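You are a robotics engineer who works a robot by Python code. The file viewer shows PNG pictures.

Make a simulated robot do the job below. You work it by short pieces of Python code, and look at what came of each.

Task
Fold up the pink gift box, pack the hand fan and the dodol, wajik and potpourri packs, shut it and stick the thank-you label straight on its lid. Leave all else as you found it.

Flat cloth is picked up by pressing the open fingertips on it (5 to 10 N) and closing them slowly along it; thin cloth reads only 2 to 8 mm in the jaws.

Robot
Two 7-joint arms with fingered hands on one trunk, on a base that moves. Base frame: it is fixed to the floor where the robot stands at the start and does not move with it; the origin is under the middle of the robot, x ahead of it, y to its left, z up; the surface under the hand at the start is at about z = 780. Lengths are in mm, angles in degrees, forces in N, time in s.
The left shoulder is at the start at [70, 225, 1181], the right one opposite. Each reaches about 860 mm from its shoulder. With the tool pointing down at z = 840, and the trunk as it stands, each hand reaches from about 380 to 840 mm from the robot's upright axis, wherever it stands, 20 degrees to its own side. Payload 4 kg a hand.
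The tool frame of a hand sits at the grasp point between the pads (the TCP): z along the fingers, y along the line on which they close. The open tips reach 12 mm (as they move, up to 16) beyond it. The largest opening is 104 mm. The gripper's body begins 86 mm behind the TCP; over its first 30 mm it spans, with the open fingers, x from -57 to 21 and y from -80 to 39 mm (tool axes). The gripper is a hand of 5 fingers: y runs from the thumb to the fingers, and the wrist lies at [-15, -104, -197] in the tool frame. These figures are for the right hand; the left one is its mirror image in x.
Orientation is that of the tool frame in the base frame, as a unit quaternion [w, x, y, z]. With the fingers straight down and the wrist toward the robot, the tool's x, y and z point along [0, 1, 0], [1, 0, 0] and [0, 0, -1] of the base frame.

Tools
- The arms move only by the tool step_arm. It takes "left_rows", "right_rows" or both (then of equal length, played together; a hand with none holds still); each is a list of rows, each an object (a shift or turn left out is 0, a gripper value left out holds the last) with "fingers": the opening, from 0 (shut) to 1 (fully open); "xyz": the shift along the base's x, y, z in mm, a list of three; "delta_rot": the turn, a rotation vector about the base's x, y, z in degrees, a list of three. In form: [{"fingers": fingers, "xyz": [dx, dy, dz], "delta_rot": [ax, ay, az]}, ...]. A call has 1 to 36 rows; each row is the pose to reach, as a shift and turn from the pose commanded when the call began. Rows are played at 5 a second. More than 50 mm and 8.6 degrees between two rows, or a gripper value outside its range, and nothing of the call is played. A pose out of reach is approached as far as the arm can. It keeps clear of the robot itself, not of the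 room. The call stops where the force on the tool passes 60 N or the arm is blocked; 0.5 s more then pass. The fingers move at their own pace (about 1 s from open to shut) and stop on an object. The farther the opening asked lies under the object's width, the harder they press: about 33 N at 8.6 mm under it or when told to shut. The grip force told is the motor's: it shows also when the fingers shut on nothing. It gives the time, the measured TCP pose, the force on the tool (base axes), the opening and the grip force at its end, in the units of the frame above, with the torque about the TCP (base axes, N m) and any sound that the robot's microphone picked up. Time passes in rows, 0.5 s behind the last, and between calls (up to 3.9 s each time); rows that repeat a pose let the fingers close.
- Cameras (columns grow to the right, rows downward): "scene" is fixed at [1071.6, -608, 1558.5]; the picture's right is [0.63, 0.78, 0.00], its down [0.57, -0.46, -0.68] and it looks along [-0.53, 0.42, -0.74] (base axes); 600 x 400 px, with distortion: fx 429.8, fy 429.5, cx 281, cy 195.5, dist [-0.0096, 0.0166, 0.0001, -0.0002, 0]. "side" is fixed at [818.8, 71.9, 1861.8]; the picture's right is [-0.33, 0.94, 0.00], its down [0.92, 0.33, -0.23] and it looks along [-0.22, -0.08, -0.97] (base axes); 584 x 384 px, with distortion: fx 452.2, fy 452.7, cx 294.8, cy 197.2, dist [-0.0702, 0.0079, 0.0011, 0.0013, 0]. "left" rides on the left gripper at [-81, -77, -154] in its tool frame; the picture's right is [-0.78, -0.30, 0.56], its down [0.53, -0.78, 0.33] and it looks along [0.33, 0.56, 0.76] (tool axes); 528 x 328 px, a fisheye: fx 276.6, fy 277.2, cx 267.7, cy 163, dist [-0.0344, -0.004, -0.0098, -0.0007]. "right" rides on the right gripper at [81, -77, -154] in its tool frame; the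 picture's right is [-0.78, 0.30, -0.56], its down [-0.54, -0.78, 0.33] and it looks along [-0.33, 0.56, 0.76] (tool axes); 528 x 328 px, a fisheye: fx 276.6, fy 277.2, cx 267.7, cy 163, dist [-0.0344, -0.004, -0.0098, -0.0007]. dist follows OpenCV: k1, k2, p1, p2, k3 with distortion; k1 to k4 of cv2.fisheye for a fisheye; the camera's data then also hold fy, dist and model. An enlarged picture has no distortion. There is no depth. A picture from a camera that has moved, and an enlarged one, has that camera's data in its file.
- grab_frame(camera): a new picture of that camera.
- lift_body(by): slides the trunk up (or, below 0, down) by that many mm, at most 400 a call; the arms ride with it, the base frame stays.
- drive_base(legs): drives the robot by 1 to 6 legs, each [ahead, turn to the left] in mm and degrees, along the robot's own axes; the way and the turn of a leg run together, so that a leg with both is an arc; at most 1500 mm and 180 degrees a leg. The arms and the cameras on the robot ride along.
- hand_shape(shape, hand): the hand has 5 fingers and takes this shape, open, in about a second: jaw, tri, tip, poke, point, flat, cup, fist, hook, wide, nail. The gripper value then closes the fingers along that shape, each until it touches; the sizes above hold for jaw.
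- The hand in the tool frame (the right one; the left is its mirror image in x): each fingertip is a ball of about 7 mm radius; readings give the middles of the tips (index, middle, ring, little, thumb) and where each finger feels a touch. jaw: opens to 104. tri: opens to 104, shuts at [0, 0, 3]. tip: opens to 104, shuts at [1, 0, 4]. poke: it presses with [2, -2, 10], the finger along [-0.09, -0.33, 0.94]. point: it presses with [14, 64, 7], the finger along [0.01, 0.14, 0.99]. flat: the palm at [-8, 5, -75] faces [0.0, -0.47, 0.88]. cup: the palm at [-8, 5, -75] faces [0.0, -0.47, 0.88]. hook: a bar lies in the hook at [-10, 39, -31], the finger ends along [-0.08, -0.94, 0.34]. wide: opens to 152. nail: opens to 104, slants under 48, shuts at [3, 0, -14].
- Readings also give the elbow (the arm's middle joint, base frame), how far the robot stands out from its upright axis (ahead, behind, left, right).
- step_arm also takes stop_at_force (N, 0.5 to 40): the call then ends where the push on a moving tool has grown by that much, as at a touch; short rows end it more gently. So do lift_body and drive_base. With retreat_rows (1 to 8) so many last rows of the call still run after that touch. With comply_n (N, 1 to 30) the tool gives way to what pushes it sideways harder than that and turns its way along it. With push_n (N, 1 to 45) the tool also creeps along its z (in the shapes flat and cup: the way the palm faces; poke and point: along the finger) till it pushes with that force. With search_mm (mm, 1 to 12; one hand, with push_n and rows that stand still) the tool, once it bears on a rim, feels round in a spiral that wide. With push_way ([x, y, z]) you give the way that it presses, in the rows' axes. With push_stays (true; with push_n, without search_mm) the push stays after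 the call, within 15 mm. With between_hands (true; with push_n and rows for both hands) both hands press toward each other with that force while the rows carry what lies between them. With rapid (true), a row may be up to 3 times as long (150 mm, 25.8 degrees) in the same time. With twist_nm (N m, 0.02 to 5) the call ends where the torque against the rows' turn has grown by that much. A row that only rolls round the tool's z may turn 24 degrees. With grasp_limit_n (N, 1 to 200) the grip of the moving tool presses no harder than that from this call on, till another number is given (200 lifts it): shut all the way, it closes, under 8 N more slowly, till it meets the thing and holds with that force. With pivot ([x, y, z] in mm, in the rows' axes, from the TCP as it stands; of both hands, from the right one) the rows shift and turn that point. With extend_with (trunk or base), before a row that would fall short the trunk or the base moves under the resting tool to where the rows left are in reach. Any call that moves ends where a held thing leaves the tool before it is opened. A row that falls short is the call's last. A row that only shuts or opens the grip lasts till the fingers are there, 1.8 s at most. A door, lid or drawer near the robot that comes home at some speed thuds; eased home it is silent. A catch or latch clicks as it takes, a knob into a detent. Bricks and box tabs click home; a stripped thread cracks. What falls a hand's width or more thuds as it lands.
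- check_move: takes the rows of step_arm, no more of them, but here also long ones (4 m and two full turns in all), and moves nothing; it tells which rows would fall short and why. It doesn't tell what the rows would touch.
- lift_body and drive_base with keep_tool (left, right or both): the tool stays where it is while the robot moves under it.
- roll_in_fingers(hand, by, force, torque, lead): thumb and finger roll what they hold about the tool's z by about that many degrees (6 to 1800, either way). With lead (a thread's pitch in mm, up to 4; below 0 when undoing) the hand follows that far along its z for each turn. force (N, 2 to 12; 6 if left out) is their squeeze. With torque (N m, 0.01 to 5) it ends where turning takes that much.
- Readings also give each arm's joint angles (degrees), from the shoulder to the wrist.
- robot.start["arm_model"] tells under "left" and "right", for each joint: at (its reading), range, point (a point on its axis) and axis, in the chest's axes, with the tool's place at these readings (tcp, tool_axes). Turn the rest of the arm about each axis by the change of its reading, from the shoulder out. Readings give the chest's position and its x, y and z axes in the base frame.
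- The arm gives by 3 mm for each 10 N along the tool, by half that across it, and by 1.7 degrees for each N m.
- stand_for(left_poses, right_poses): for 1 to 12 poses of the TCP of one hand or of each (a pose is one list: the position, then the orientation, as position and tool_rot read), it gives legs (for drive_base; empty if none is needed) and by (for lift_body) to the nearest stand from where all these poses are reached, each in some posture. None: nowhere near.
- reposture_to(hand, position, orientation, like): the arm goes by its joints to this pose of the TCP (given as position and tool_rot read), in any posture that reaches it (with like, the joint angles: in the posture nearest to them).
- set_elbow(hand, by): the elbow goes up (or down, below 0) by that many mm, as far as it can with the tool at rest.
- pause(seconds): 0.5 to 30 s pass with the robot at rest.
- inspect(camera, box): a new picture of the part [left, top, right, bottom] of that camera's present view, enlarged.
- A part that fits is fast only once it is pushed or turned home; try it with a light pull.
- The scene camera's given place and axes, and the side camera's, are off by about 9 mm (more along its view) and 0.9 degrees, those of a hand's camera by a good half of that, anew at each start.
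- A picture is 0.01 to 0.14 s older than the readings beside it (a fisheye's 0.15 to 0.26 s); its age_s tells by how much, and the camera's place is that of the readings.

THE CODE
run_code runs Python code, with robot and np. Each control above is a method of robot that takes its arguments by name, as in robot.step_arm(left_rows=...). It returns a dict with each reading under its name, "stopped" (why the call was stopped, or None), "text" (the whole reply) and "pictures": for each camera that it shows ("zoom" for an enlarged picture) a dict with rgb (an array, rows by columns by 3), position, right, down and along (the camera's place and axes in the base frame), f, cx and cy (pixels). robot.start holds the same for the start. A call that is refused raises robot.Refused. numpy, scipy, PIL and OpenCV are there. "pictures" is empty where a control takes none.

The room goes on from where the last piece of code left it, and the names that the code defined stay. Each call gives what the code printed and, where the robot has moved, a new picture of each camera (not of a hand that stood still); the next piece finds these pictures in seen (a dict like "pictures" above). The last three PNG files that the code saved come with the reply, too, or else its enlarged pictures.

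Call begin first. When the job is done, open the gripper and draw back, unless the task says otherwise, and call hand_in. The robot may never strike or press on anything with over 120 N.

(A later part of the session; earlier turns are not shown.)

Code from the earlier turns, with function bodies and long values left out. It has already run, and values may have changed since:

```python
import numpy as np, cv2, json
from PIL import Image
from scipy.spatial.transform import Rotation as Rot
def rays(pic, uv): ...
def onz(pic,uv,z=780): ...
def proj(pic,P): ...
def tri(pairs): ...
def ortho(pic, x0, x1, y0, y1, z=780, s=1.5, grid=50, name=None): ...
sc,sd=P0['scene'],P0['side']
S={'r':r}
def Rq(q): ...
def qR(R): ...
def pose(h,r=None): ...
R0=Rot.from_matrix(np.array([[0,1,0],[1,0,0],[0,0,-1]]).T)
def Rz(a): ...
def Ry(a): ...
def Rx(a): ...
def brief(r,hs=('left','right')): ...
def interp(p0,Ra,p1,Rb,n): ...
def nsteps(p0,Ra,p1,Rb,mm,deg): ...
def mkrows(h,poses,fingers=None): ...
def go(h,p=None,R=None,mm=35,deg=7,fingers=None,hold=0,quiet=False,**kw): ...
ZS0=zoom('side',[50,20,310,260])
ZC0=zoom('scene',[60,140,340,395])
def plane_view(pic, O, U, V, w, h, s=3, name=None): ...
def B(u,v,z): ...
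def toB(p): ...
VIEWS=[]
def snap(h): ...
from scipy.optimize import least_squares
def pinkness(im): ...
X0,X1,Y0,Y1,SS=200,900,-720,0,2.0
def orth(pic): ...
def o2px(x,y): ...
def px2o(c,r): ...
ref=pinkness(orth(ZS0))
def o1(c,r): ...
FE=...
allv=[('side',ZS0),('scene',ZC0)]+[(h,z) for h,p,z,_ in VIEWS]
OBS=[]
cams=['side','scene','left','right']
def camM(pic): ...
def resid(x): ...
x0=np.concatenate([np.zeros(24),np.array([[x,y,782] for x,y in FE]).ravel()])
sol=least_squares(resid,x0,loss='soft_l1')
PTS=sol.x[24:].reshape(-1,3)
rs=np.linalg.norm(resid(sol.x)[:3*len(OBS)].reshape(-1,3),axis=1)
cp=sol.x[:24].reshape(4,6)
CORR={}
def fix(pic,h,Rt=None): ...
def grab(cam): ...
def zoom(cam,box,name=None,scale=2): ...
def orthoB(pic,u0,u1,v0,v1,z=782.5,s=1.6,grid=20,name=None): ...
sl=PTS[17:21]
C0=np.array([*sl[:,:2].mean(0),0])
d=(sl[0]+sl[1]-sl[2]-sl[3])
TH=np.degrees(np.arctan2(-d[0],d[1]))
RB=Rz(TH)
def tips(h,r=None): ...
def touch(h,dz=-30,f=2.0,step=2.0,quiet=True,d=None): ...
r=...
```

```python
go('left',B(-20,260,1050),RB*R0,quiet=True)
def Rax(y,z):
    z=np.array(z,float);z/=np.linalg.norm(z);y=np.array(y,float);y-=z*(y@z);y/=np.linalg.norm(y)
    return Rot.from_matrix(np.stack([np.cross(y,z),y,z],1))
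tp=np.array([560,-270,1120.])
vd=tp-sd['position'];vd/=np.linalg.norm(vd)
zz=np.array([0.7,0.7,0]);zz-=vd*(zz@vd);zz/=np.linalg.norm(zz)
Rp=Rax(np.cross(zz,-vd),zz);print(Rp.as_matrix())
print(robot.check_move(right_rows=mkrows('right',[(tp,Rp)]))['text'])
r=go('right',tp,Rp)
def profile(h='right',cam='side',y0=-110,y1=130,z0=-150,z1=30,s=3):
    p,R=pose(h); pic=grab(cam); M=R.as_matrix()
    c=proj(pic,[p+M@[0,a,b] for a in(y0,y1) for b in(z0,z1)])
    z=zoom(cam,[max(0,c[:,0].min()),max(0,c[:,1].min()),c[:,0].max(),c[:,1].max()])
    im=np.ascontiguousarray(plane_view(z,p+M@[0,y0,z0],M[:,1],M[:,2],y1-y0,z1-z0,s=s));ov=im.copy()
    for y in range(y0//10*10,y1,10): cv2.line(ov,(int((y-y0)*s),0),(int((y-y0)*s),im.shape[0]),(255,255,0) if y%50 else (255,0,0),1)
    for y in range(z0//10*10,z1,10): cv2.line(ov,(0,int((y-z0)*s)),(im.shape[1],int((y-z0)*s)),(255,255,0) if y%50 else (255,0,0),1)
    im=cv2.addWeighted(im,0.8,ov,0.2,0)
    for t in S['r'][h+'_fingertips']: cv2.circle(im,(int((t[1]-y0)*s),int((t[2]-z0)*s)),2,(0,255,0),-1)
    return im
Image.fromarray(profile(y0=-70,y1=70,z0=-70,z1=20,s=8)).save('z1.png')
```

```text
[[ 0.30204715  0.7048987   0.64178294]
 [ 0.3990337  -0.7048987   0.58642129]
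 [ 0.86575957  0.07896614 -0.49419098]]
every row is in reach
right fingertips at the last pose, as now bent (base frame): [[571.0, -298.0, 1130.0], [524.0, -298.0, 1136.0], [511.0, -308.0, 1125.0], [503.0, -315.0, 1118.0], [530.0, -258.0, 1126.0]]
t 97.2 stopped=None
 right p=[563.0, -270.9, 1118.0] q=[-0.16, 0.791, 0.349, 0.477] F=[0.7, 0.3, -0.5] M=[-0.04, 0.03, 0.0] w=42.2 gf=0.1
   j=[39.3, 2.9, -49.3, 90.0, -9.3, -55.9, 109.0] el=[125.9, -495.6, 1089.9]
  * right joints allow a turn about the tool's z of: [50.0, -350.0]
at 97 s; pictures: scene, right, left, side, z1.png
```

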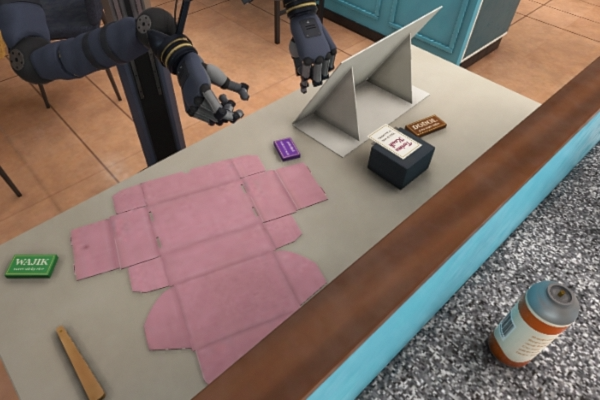

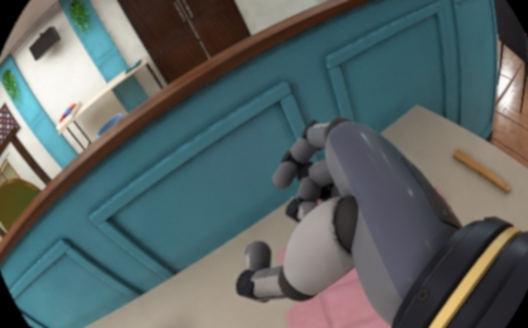

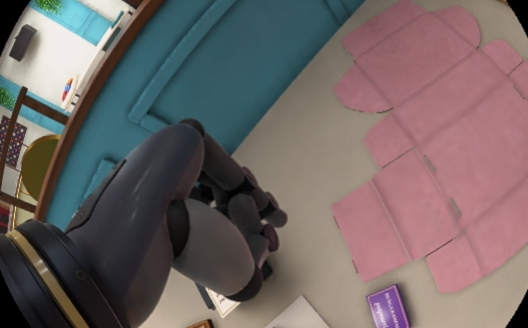

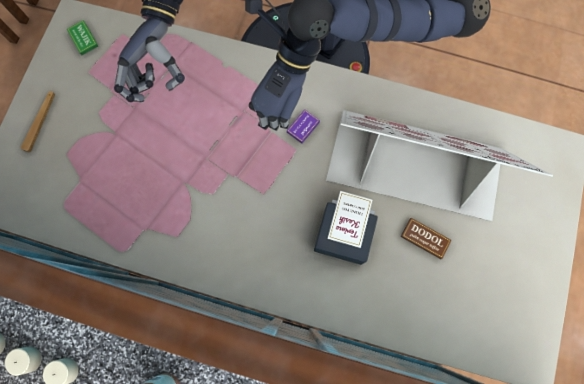

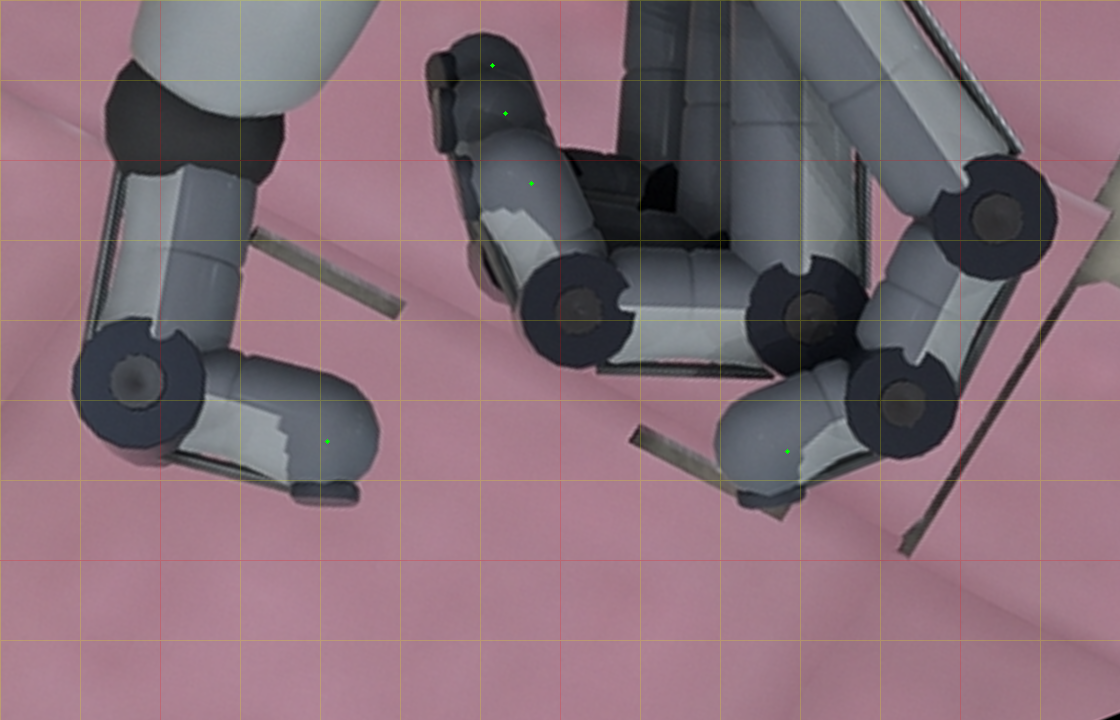

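```python
ims=[];PROF={}
for sh,f in [('nail',0.0),('jaw',1.0),('jaw',0.3),('jaw',0.0),('tip',0.0),('poke',None),('point',None),('flat',None),('hook',None),('wide',1.0),('wide',0.6),('cup',None)]:
    if S['r']['right_shape']!=sh: S['r']=robot.hand_shape(shape=sh,hand='right')
    if f is not None: go('right',fingers=f,hold=5,quiet=True)
    im=profile(s=2.2); cv2.putText(im,'%s %s'%(sh,f),(5,20),0,0.7,(0,0,0),2); ims.append(im); PROF[sh,f]=S['r']['right_fingertips'];print(sh,f,S['r']['right_grip_width'],S['r']['right_fingertips'])
Image.fromarray(np.vstack([np.hstack(ims[i*3:i*3+3]) for i in range(2)])).save('m.png')
Image.fromarray(np.vstack([np.hstack(ims[i*3:i*3+3]) for i in range(2,4)])).save('m2.png')
```

```text
nail 0.0 0.0 [[4.8, 3.0, -14.1], [-8.1, -4.2, -56.3], [-24.9, -6.0, -63.2], [-35.2, -6.9, -69.0], [2.2, -6.0, -14.6]]
jaw 1.0 99.4 [[5.7, 58.3, 2.8], [-11.2, 59.6, 4.5], [-27.8, 60.4, 0.0], [-42.7, 54.7, -17.9], [-0.4, -58.2, 1.1]]
jaw 0.3 28.9 [[5.6, 21.6, 4.5], [-11.4, 23.1, 3.8], [-27.9, 23.5, 0.4], [-41.5, 25.4, -12.1], [-0.8, -23.2, 3.0]]
jaw 0.0 0.0 [[7.0, 4.1, 3.9], [-10.8, 4.2, 3.0], [-28.6, 3.9, 1.6], [-43.5, 5.3, -12.1], [-1.9, 3.3, 0.4]]
tip 0.0 45.9 [[0.1, 45.1, 5.8], [-8.8, -4.3, -47.0], [-24.7, -6.6, -55.3], [-37.2, -8.2, -61.9], [-0.1, -2.0, 2.7]]
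poke None 0.0 [[1.0, 5.0, 5.0], [-9.0, -3.3, -42.0], [-25.2, -8.5, -49.1], [-38.0, -8.2, -55.6], [12.1, 1.5, -39.2]]
point None 0.0 [[14.8, 63.8, 0.8], [-9.6, -8.6, -52.1], [-23.9, -9.9, -58.5], [-38.0, -10.0, -61.3], [19.2, 33.1, -26.7]]
flat None 0.0 [[11.7, 91.3, -17.7], [-10.3, 98.1, -11.4], [-33.5, 93.0, -19.1], [-55.6, 64.9, -26.9], [42.8, 56.5, -47.8]]
hook None 39.9 [[7.8, 34.2, -15.3], [-10.0, 39.3, -7.7], [-28.9, 35.4, -12.9], [-47.5, 24.4, -28.7], [48.4, 49.5, -43.8]]
wide 1.0 151.6 [[5.3, 82.2, -13.5], [-10.4, 83.6, -12.6], [-28.3, 83.1, -17.8], [-46.1, 78.3, -37.8], [-0.3, -83.5, -15.4]]
wide 0.6 92.5 [[6.6, 47.6, 6.4], [-10.5, 52.8, 4.0], [-26.9, 52.9, -0.2], [-42.4, 50.9, -15.8], [0.5, -52.5, 2.5]]
cup None 54.2 [[19.0, 98.4, -27.3], [-9.4, 108.3, -21.8], [-36.9, 95.7, -22.8], [-61.8, 75.0, -36.6], [54.7, 37.5, -32.8]]
at 127 s; pictures: scene, right, side, m.png, m2.png
```

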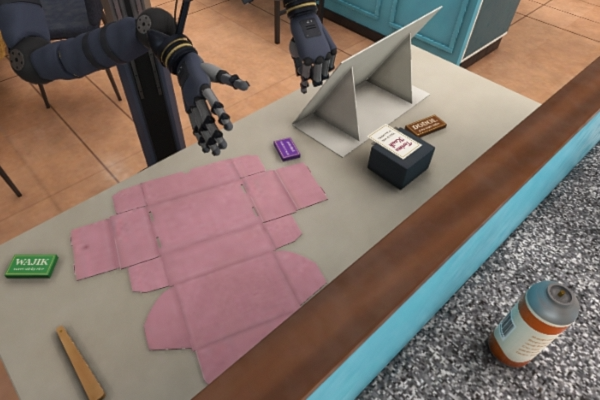

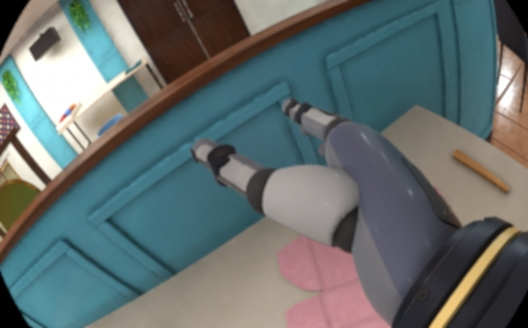

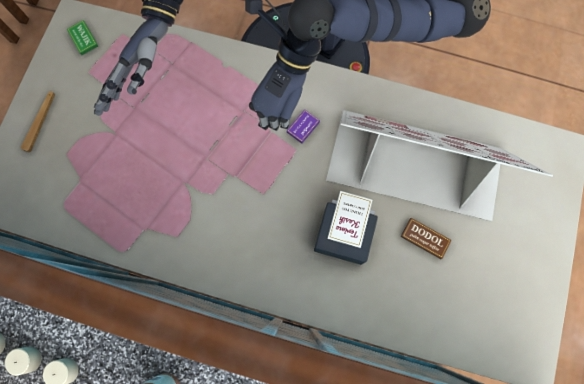

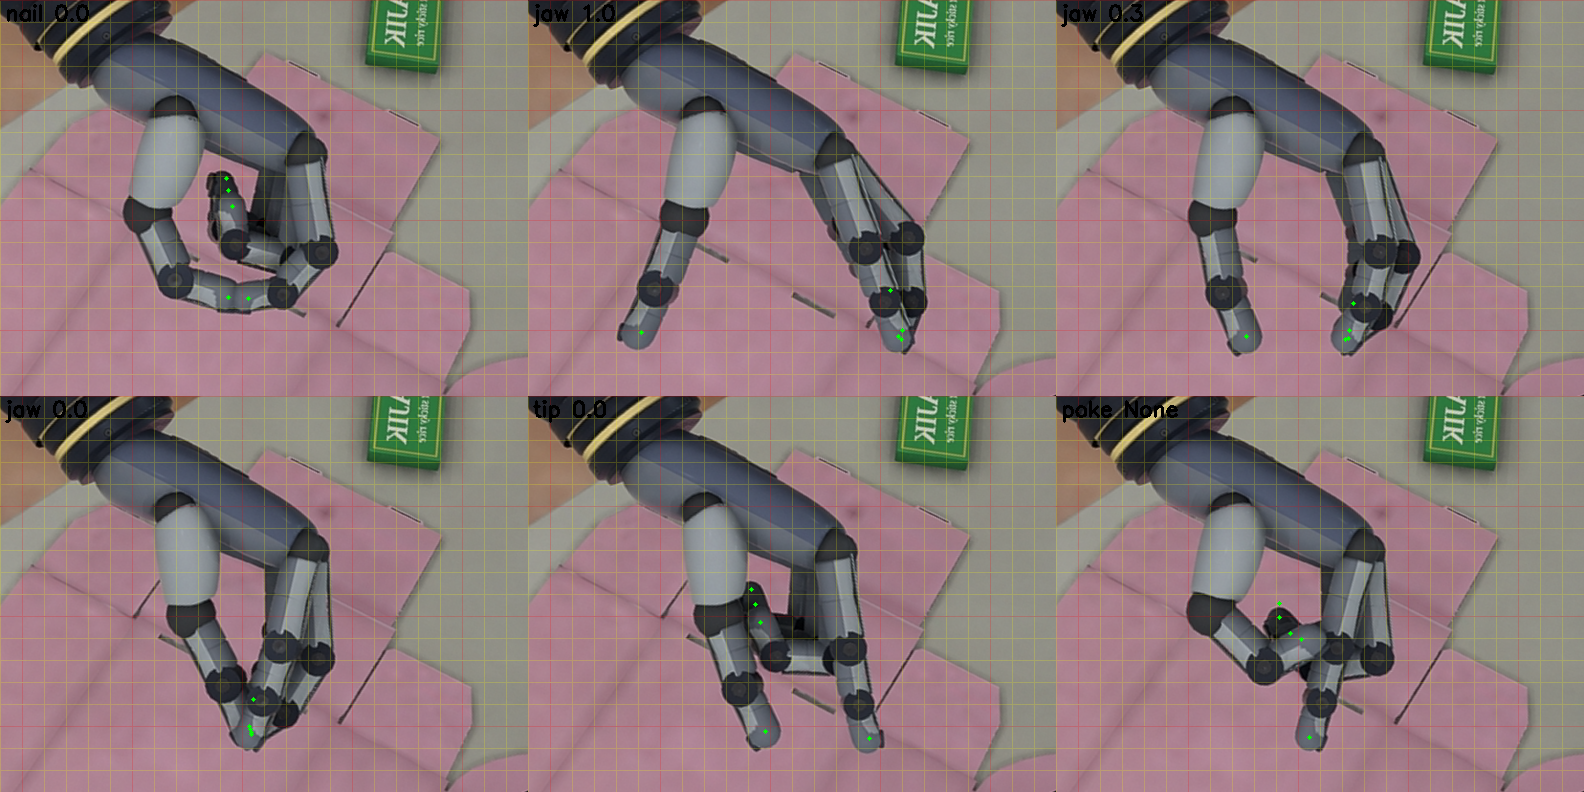

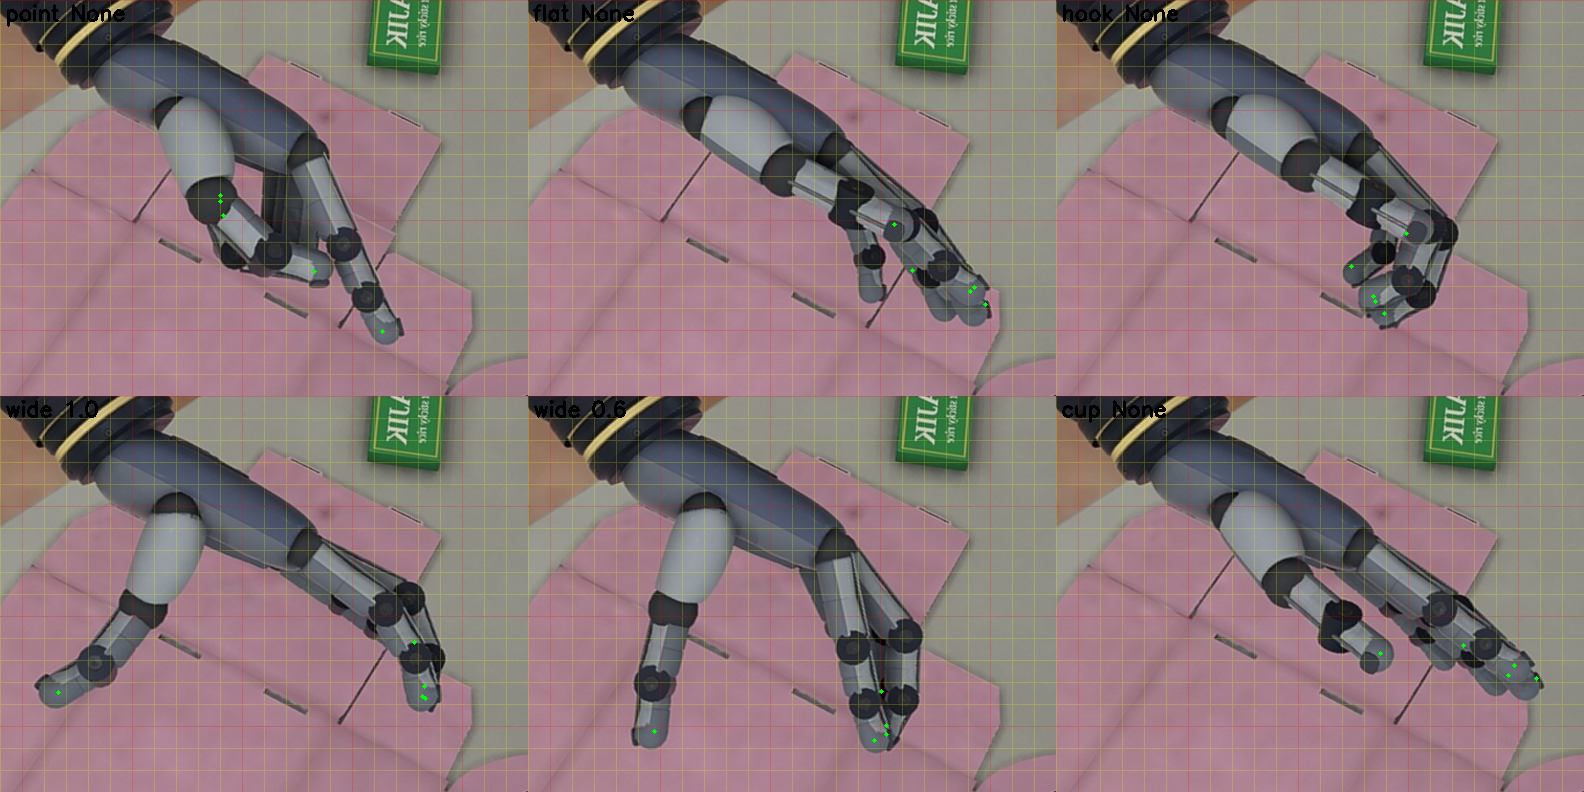

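```python
S['r']=robot.hand_shape(shape='nail',hand='right')
go('right',B(-120,-60,900),RB*R0,fingers=0.44,quiet=True)
RL=RB*Rz(-60)*R0
r=go('left',B(20,90,840),RL)
r=go('left',B(20,90,800),RL,quiet=True)
r=touch('left',-15,3.0,1.0)
def hold_down(h,n=8,k=4):
    r=robot.step_arm(**{h+'_rows':[{'xyz':[0,0,0]}]*k},push_n=n,push_way=[0,0,-1],push_stays=True);S['r']=r;return r
r=hold_down('left',8);brief(r,('left',));print(toB(tips('left')))
def tcp_for(tipw,R,loc): return np.array(tipw,float)-R.apply(loc)
Rn=RB*Ry(-3)*R0
th=np.array(S['r']['right_fingertips'][4]);print(S['r']['right_fingertips'])
r=go('right',tcp_for(B(-174,-40,800),Rn,th),Rn,hold=1)
print(toB(tips('right')))
zoom('right',[190,140,330,320],'z1.png')
```

```text
t 132.4 stopped=None
 left p=[485.3, -256.3, 842.0] q=[0.004, 0.992, 0.124, 0.0] F=[-0.3, -0.1, 0.4] M=[-0.02, 0.01, 0.02] w=0.0 gf=0.1
   j=[37.7, 24.6, -52.3, 68.4, 66.5, -49.2, -38.5] el=[259.1, 58.4, 1102.5]
  * left joints allow a turn about the tool's z of: [50.0, -130.0]
t 137.1 stopped=None
 left p=[489.9, -259.7, 792.0] q=[0.001, 0.992, 0.124, 0.0] F=[-0.6, 0.0, 8.5] M=[-0.04, 0.06, -0.03] w=0.0 gf=0.0
   j=[37.1, 19.2, -51.9, 55.9, 69.5, -44.7, -48.2] el=[254.5, 34.4, 1094.5]
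  * left_mean force: [-0.29, 0.22, 6.53]
  * left_still pressing with: 8
  * left_touch: [[-4.7, 2.0, 10.1], -, -, -, -]
  * right_mean force: [0.13, 0.37, 0.0]
  * left joints allow a turn about the tool's z of: [30.0, -110.0]
[[ 19.7  88.1 789.1]
 [ 27.3  97.2 838.8]
 [ 40.4 108.  846.9]
 [ 49.1 115.2 853.6]
 [ 15.5  88.8 833.3]]
[[1.0, 29.9, -13.6], [-9.1, -4.1, -47.3], [-24.0, -6.8, -55.2], [-36.8, -8.2, -61.6], [1.3, -30.9, -15.3]]
t 139.2 stopped=None
 right p=[295.1, -340.7, 785.3] q=[0.02, 0.798, 0.602, 0.016] F=[-0.1, -0.1, -0.4] M=[0.0, 0.01, -0.03] w=45.6 gf=0.1
   j=[24.2, 22.0, -79.6, 94.4, -12.2, -70.5, 84.4] el=[8.4, -573.5, 1053.8]
  * left_still pressing with: 8
  * left_touch: [[-4.7, 3.6, 11.1], -, -, -, -]
  * right joints allow a turn about the tool's z of: [80.0, -90.0]
[[-114.2  -41.1  800.4]
 [-150.   -51.   832.3]
 [-153.1  -65.9  840. ]
 [-154.9  -78.7  846.3]
 [-175.   -40.5  799. ]]
at 139 s; pictures: scene, right, left, side, z1.png
```

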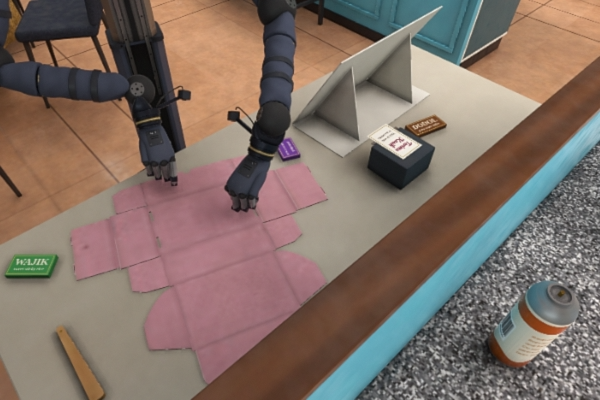

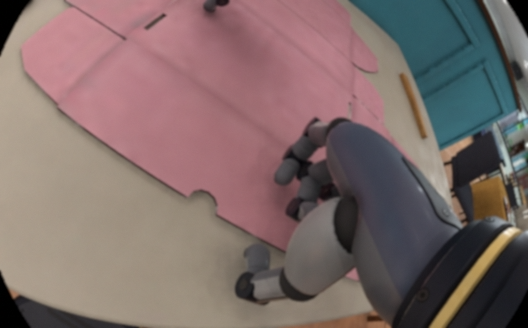

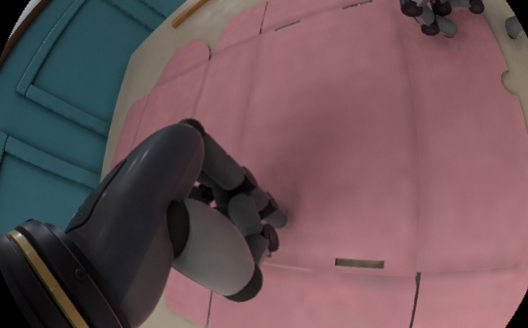

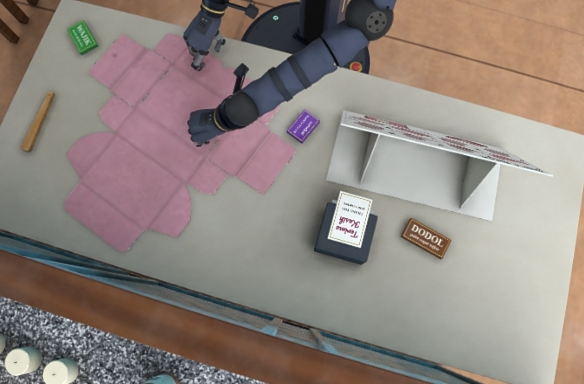

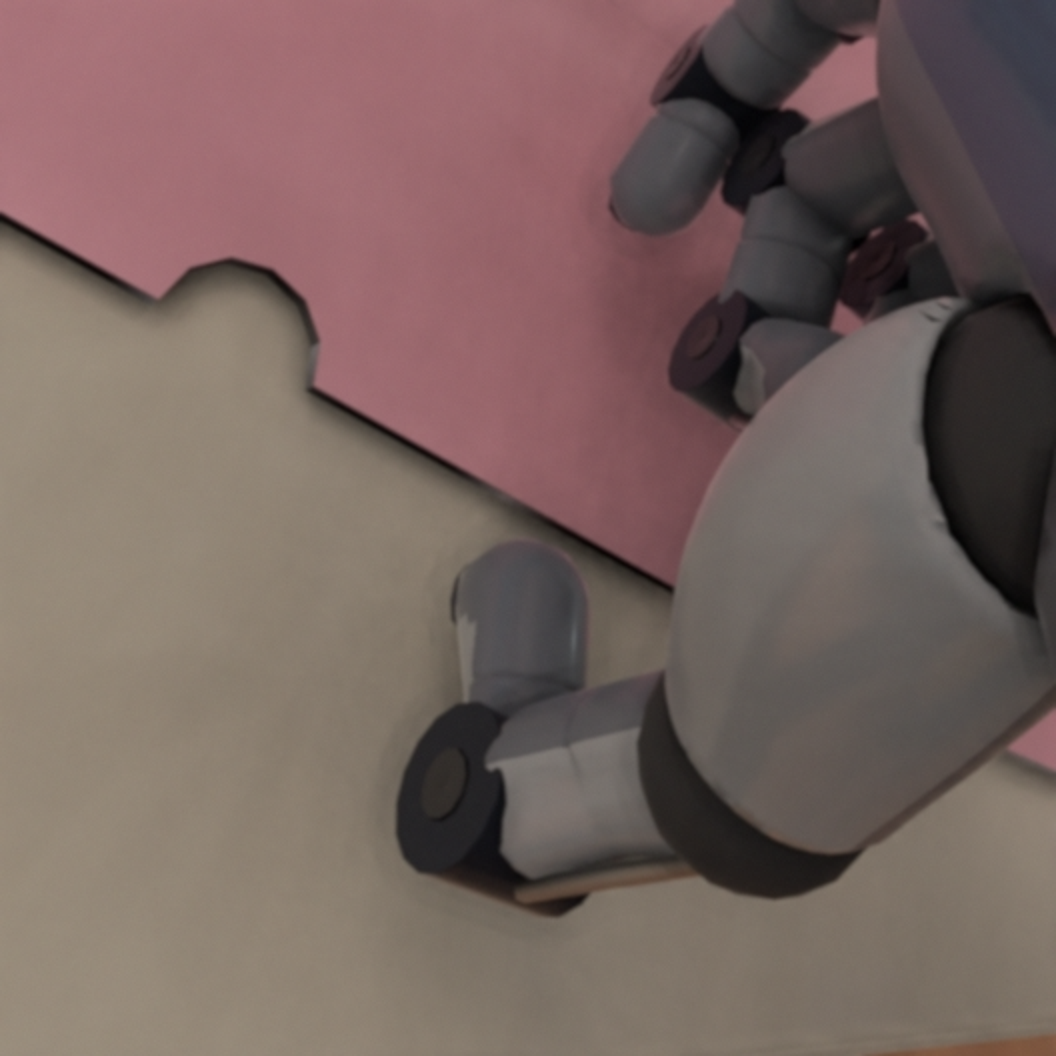

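```python
def tch(r,h): return r.get(h+'_touch')
def st(h,r=None,which=(0,4)):
    r=r or S['r']; t=tips(h,r)
    print('%s tcp %s tips %s F %s touch %s w %.1f stop %s'%(h,toB(pose(h,r)[0]),[list(map(float,toB(t[i]))) for i in which],np.round(RB.inv().apply(r[h+'_wrist_force']),1),tch(r,h),r[h+'_grip_width'],r['stopped']), [l for l in r['text'].split('\n') if 'sound' in l or 'heard' in l or 'click' in l or 'thud' in l])
np.set_printoptions(suppress=True,precision=1)
go('right',tcp_for(B(-174,-40,793),Rn,th),Rn,quiet=True)
r=touch('right',-10,2.0,1.0);st('right');print(r['text'].split('\n')[0:2])
for i in range(4):
    r=robot.step_arm(right_rows=[{'xyz':list(map(float,RB.apply([1.5*k,0,0])))} for k in(1,2,3)],push_n=2.5);S['r']=r;st('right')
    if abs(RB.inv().apply(r['right_wrist_force'])[0])>6: break
zoom('right',[190,140,330,320],'z1.png')
```

```text
right tcp [-139.9  -42.9  774.9] tips [[-110.8, -41.7, 790.1], [-171.6, -41.8, 788.5]] F [0.1 0.1 2.2] touch [[4.4, 26.7, -6.5], None, None, None, None] w 45.4 stop stopped in row 9 (right hand): the force on the tool changed by as much as was asked; the commanded pose now lies on the row's line, as far along as the tool got []
['t: 142.2', 'left_position: [490.1, -257.8, 794.4]']
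right tcp [-135.2  -42.6  775. ] tips [[-106.1, -41.5, 790.2], [-166.9, -41.5, 788.6]] F [-1.1 -0.4  3.6] touch [[4.5, 27.3, -6.0], None, None, None, None] w 45.7 stop None []
right tcp [-132.4  -40.9  774.7] tips [[-103.3, -39.7, 789.9], [-164.1, -39.8, 788.3]] F [-1.8 -0.6  3.9] touch [[4.5, 25.4, -6.0], None, None, None, [0.0, -25.5, -8.3]] w 45.4 stop None []
right tcp [-126.9  -42.6  776.3] tips [[-98.8, -40.9, 792.3], [-158.9, -41.2, 788.5]] F [-4.2 -0.9  1. ] touch [None, None, None, None, [-2.1, -25.5, -7.4]] w 45.8 stop None []
right tcp [-123.6  -43.2  776.2] tips [[-93.7, -42.3, 791.6], [-156.5, -42.4, 789.1]] F [-4.9 -1.8  2.5] touch [[5.5, 27.0, -6.3], None, None, None, [-1.3, -27.1, -7.3]] w 46.5 stop None []
at 146 s; pictures: scene, right, side, z1.png
```

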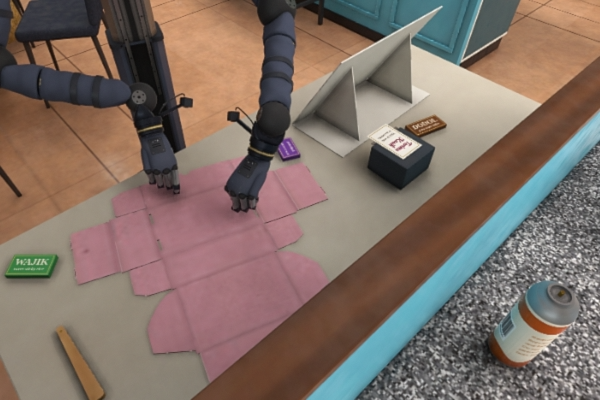

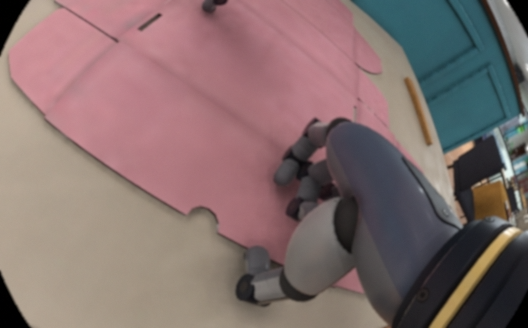

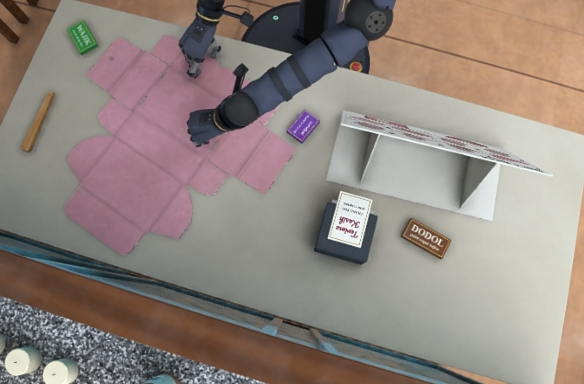

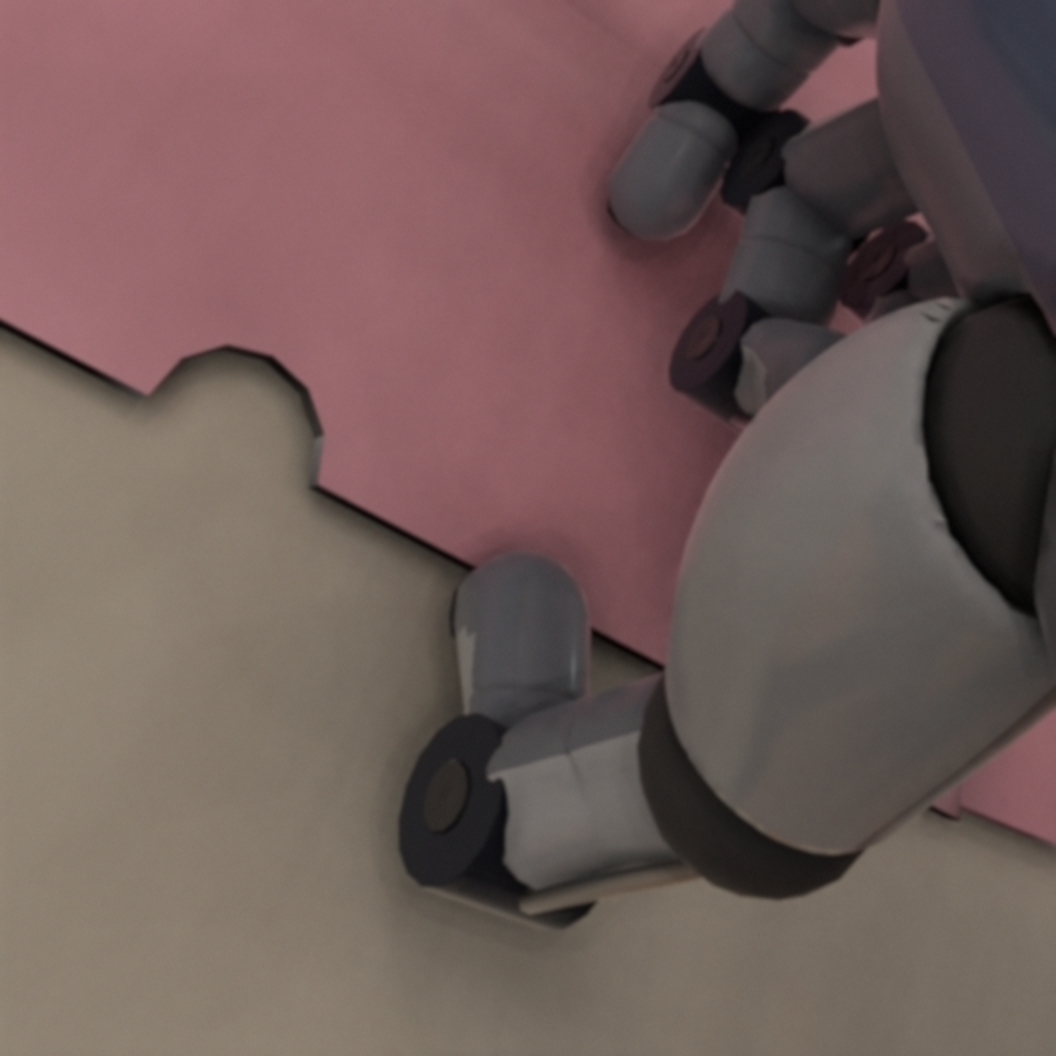

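```python
p,R=pose('right')
ps=[(p+RB.apply([0.4*k,0,2.5*k]),R) for k in range(1,6)]
r=robot.step_arm(right_rows=mkrows('right',ps));S['r']=r;st('right')
zoom('right',[190,140,330,320],'z1.png')
```

```text
right tcp [-120.1  -43.5  786.9] tips [[-90.2, -42.7, 802.3], [-151.6, -42.2, 800.5]] F [ 0.2  0.1 -0.8] touch None w 44.8 stop None []
at 148 s; pictures: scene, right, side, z1.png
```

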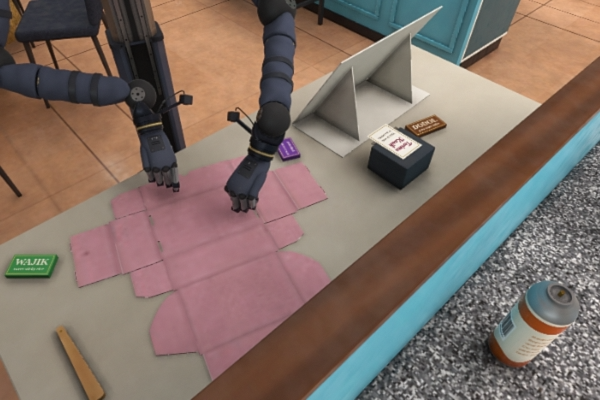

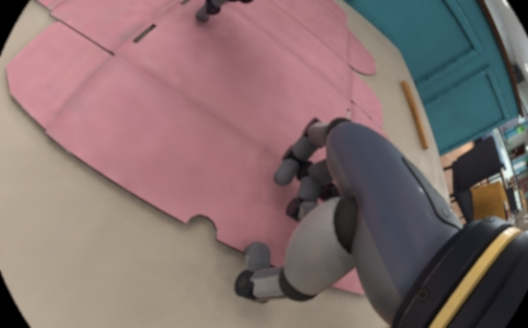

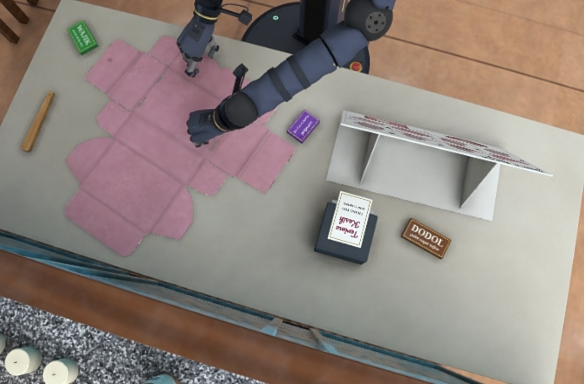

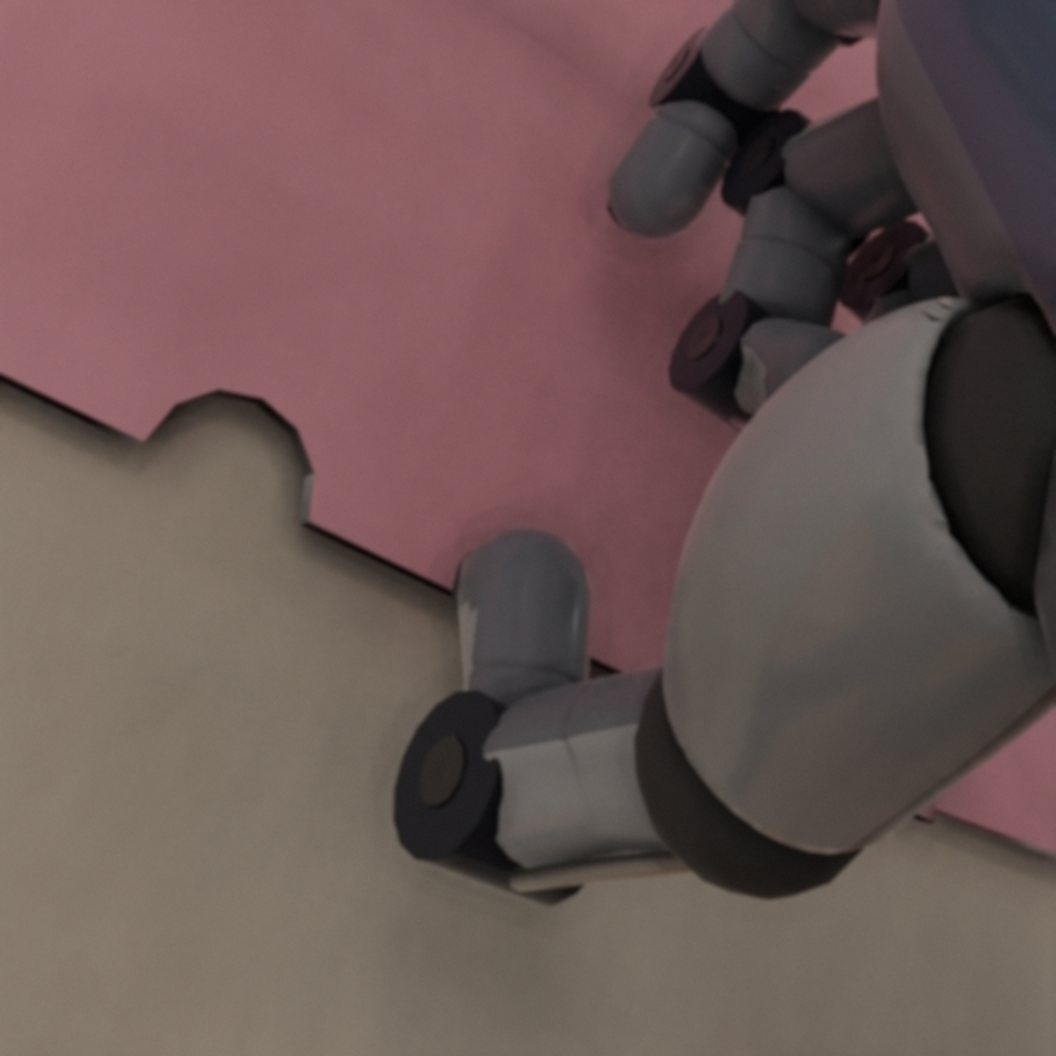

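```python
go('right',pose('right')[0]+[0,0,60],quiet=True)
go('left',pose('left')[0]+[0,0,60],quiet=True)
go('right',B(-60,-330,1000),RB*R0,quiet=True)
go('left',B(-60,230,1000),RB*Rz(-10)*R0,quiet=True)
S['r']=robot.hand_shape(shape='jaw',hand='left');S['r']=robot.hand_shape(shape='jaw',hand='right')
def zoom_at(cam,P,rad,name=None,scale=2):
    pic=grab(cam);P=np.array(P,float)
    c=proj(pic,[P+[a,b,cz] for a in(-rad,rad) for b in(-rad,rad) for cz in(-rad*.2,rad*.2)])
    H,W=pic['rgb'].shape[:2]
    return zoom(cam,[max(0,c[:,0].min()),max(0,c[:,1].min()),min(W,c[:,0].max()),min(H,c[:,1].max())],name,scale)
def multi(P,rad,z,cams_=('side','scene'),s=4,name='m.png'):
    ims=[];zs=[]
    for c in cams_:
        zz=zoom_at(c,P,rad);zs.append(zz)
        ims.append(ortho(zz,P[0]-rad,P[0]+rad,P[1]-rad,P[1]+rad,z=z,s=s,grid=20))
    if name: Image.fromarray(np.hstack(ims)).save(name)
    return zs
ZP=multi([390,-45,790],70,797,s=4,name='m1.png')
ZW=multi([340,-705,790],70,797,s=4,name='m2.png')
ZF=multi([600,-710,790],110,797,s=2.5,name='m3.png')
```

```text
at 157 s; pictures: scene, right, left, side, m1.png, m2.png, m3.png
```

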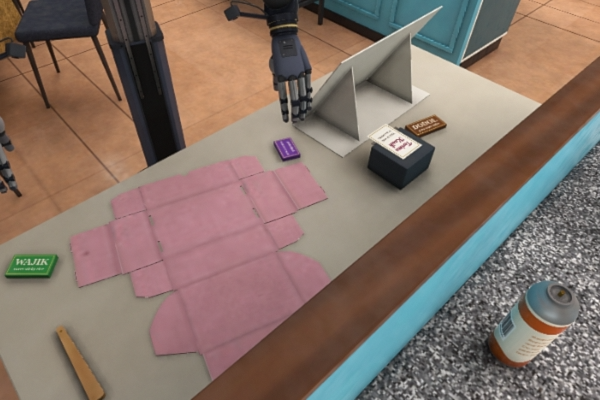

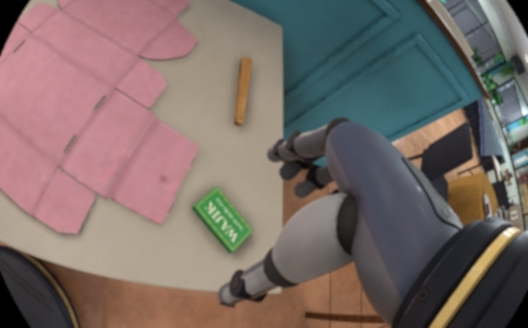

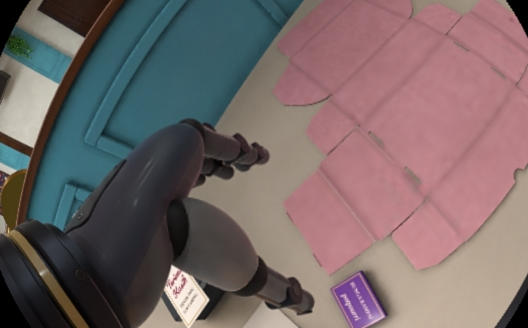

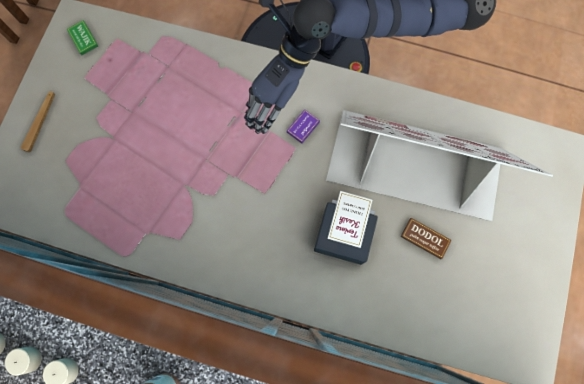

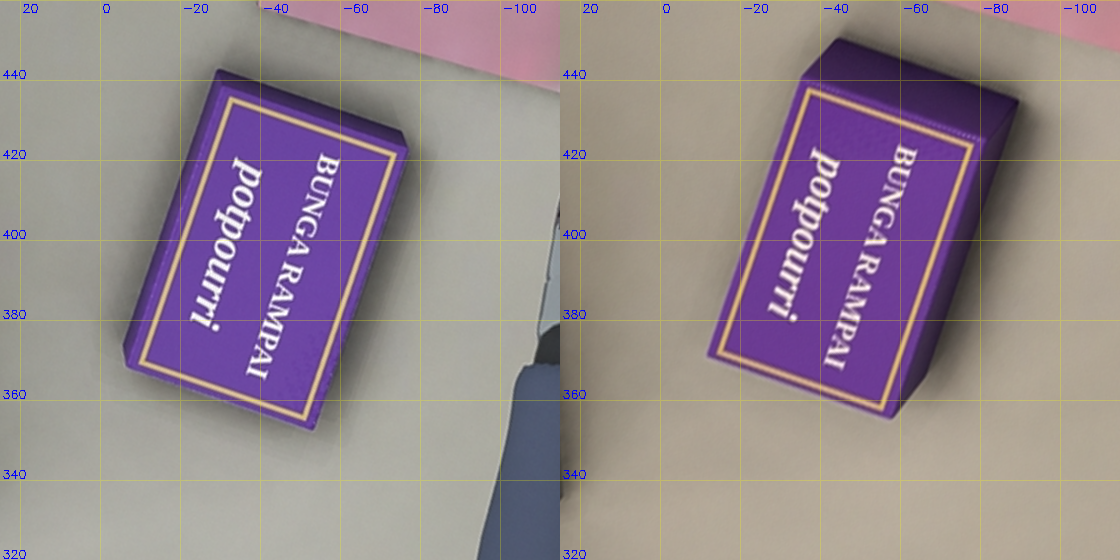

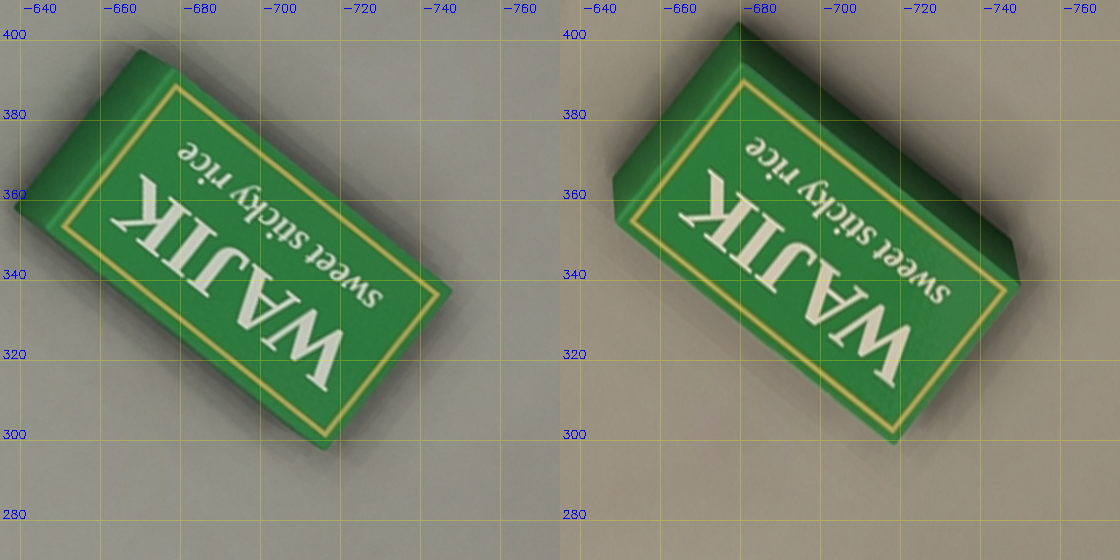

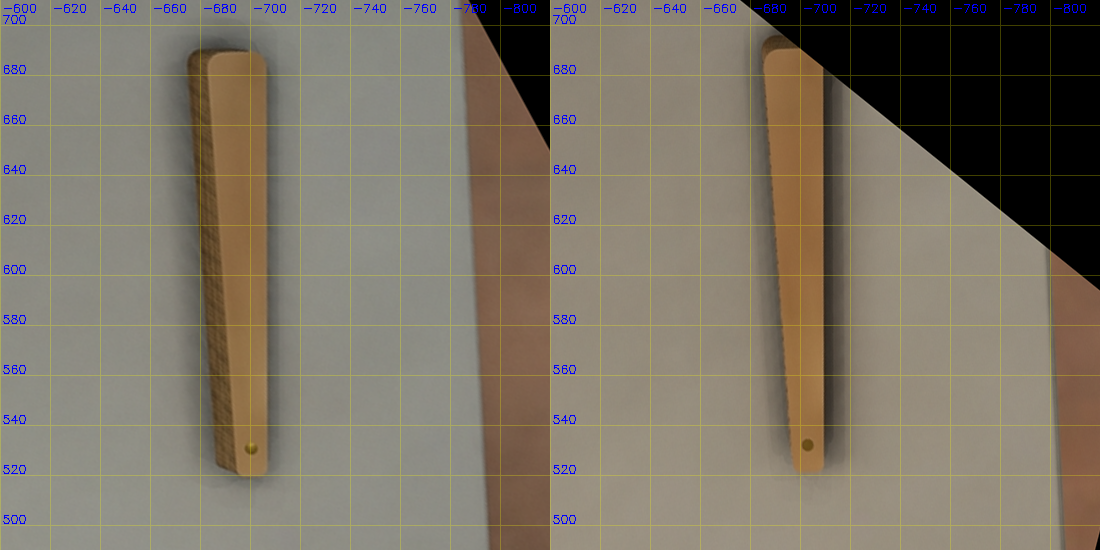

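```python
Rg=Rz(-18.5)*R0
pp=np.array([396.5,-42,0])+Rz(-18.5).apply([0,-8,0])
r=go('left',pp+[0,0,900],Rg,fingers=1.0)
r=go('left',pp+[0,0,825],Rg,hold=1)
z=zoom('left',[200,90,400,320],'z1.png')
z=zoom_at('side',[380,-10,880],130,'z2.png')
```

```text
t 157.9 stopped=None
 left p=[392.7, -46.4, 904.5] q=[0.001, 0.812, 0.584, -0.001] F=[-0.4, -0.8, -0.7] M=[-0.03, 0.0, -0.02] w=102.8 gf=0.1
   j=[-1.5, 55.8, -29.8, 120.1, 18.5, -56.8, 47.7] el=[119.9, 251.5, 1145.4]
  * left joints allow a turn about the tool's z of: [220.0, -110.0]
t 159.6 stopped=None
 left p=[395.2, -49.7, 825.7] q=[0.001, 0.812, 0.584, -0.001] F=[-0.9, 0.0, 1.1] M=[0.01, -0.04, 0.01] w=102.8 gf=0.1
   j=[-2.6, 47.7, -33.3, 107.1, 11.2, -47.7, 45.9] el=[108.2, 223.6, 1108.1]
  * left joints allow a turn about the tool's z of: [40.0, -130.0]
at 160 s; pictures: scene, left, side, z1.png, z2.png
```

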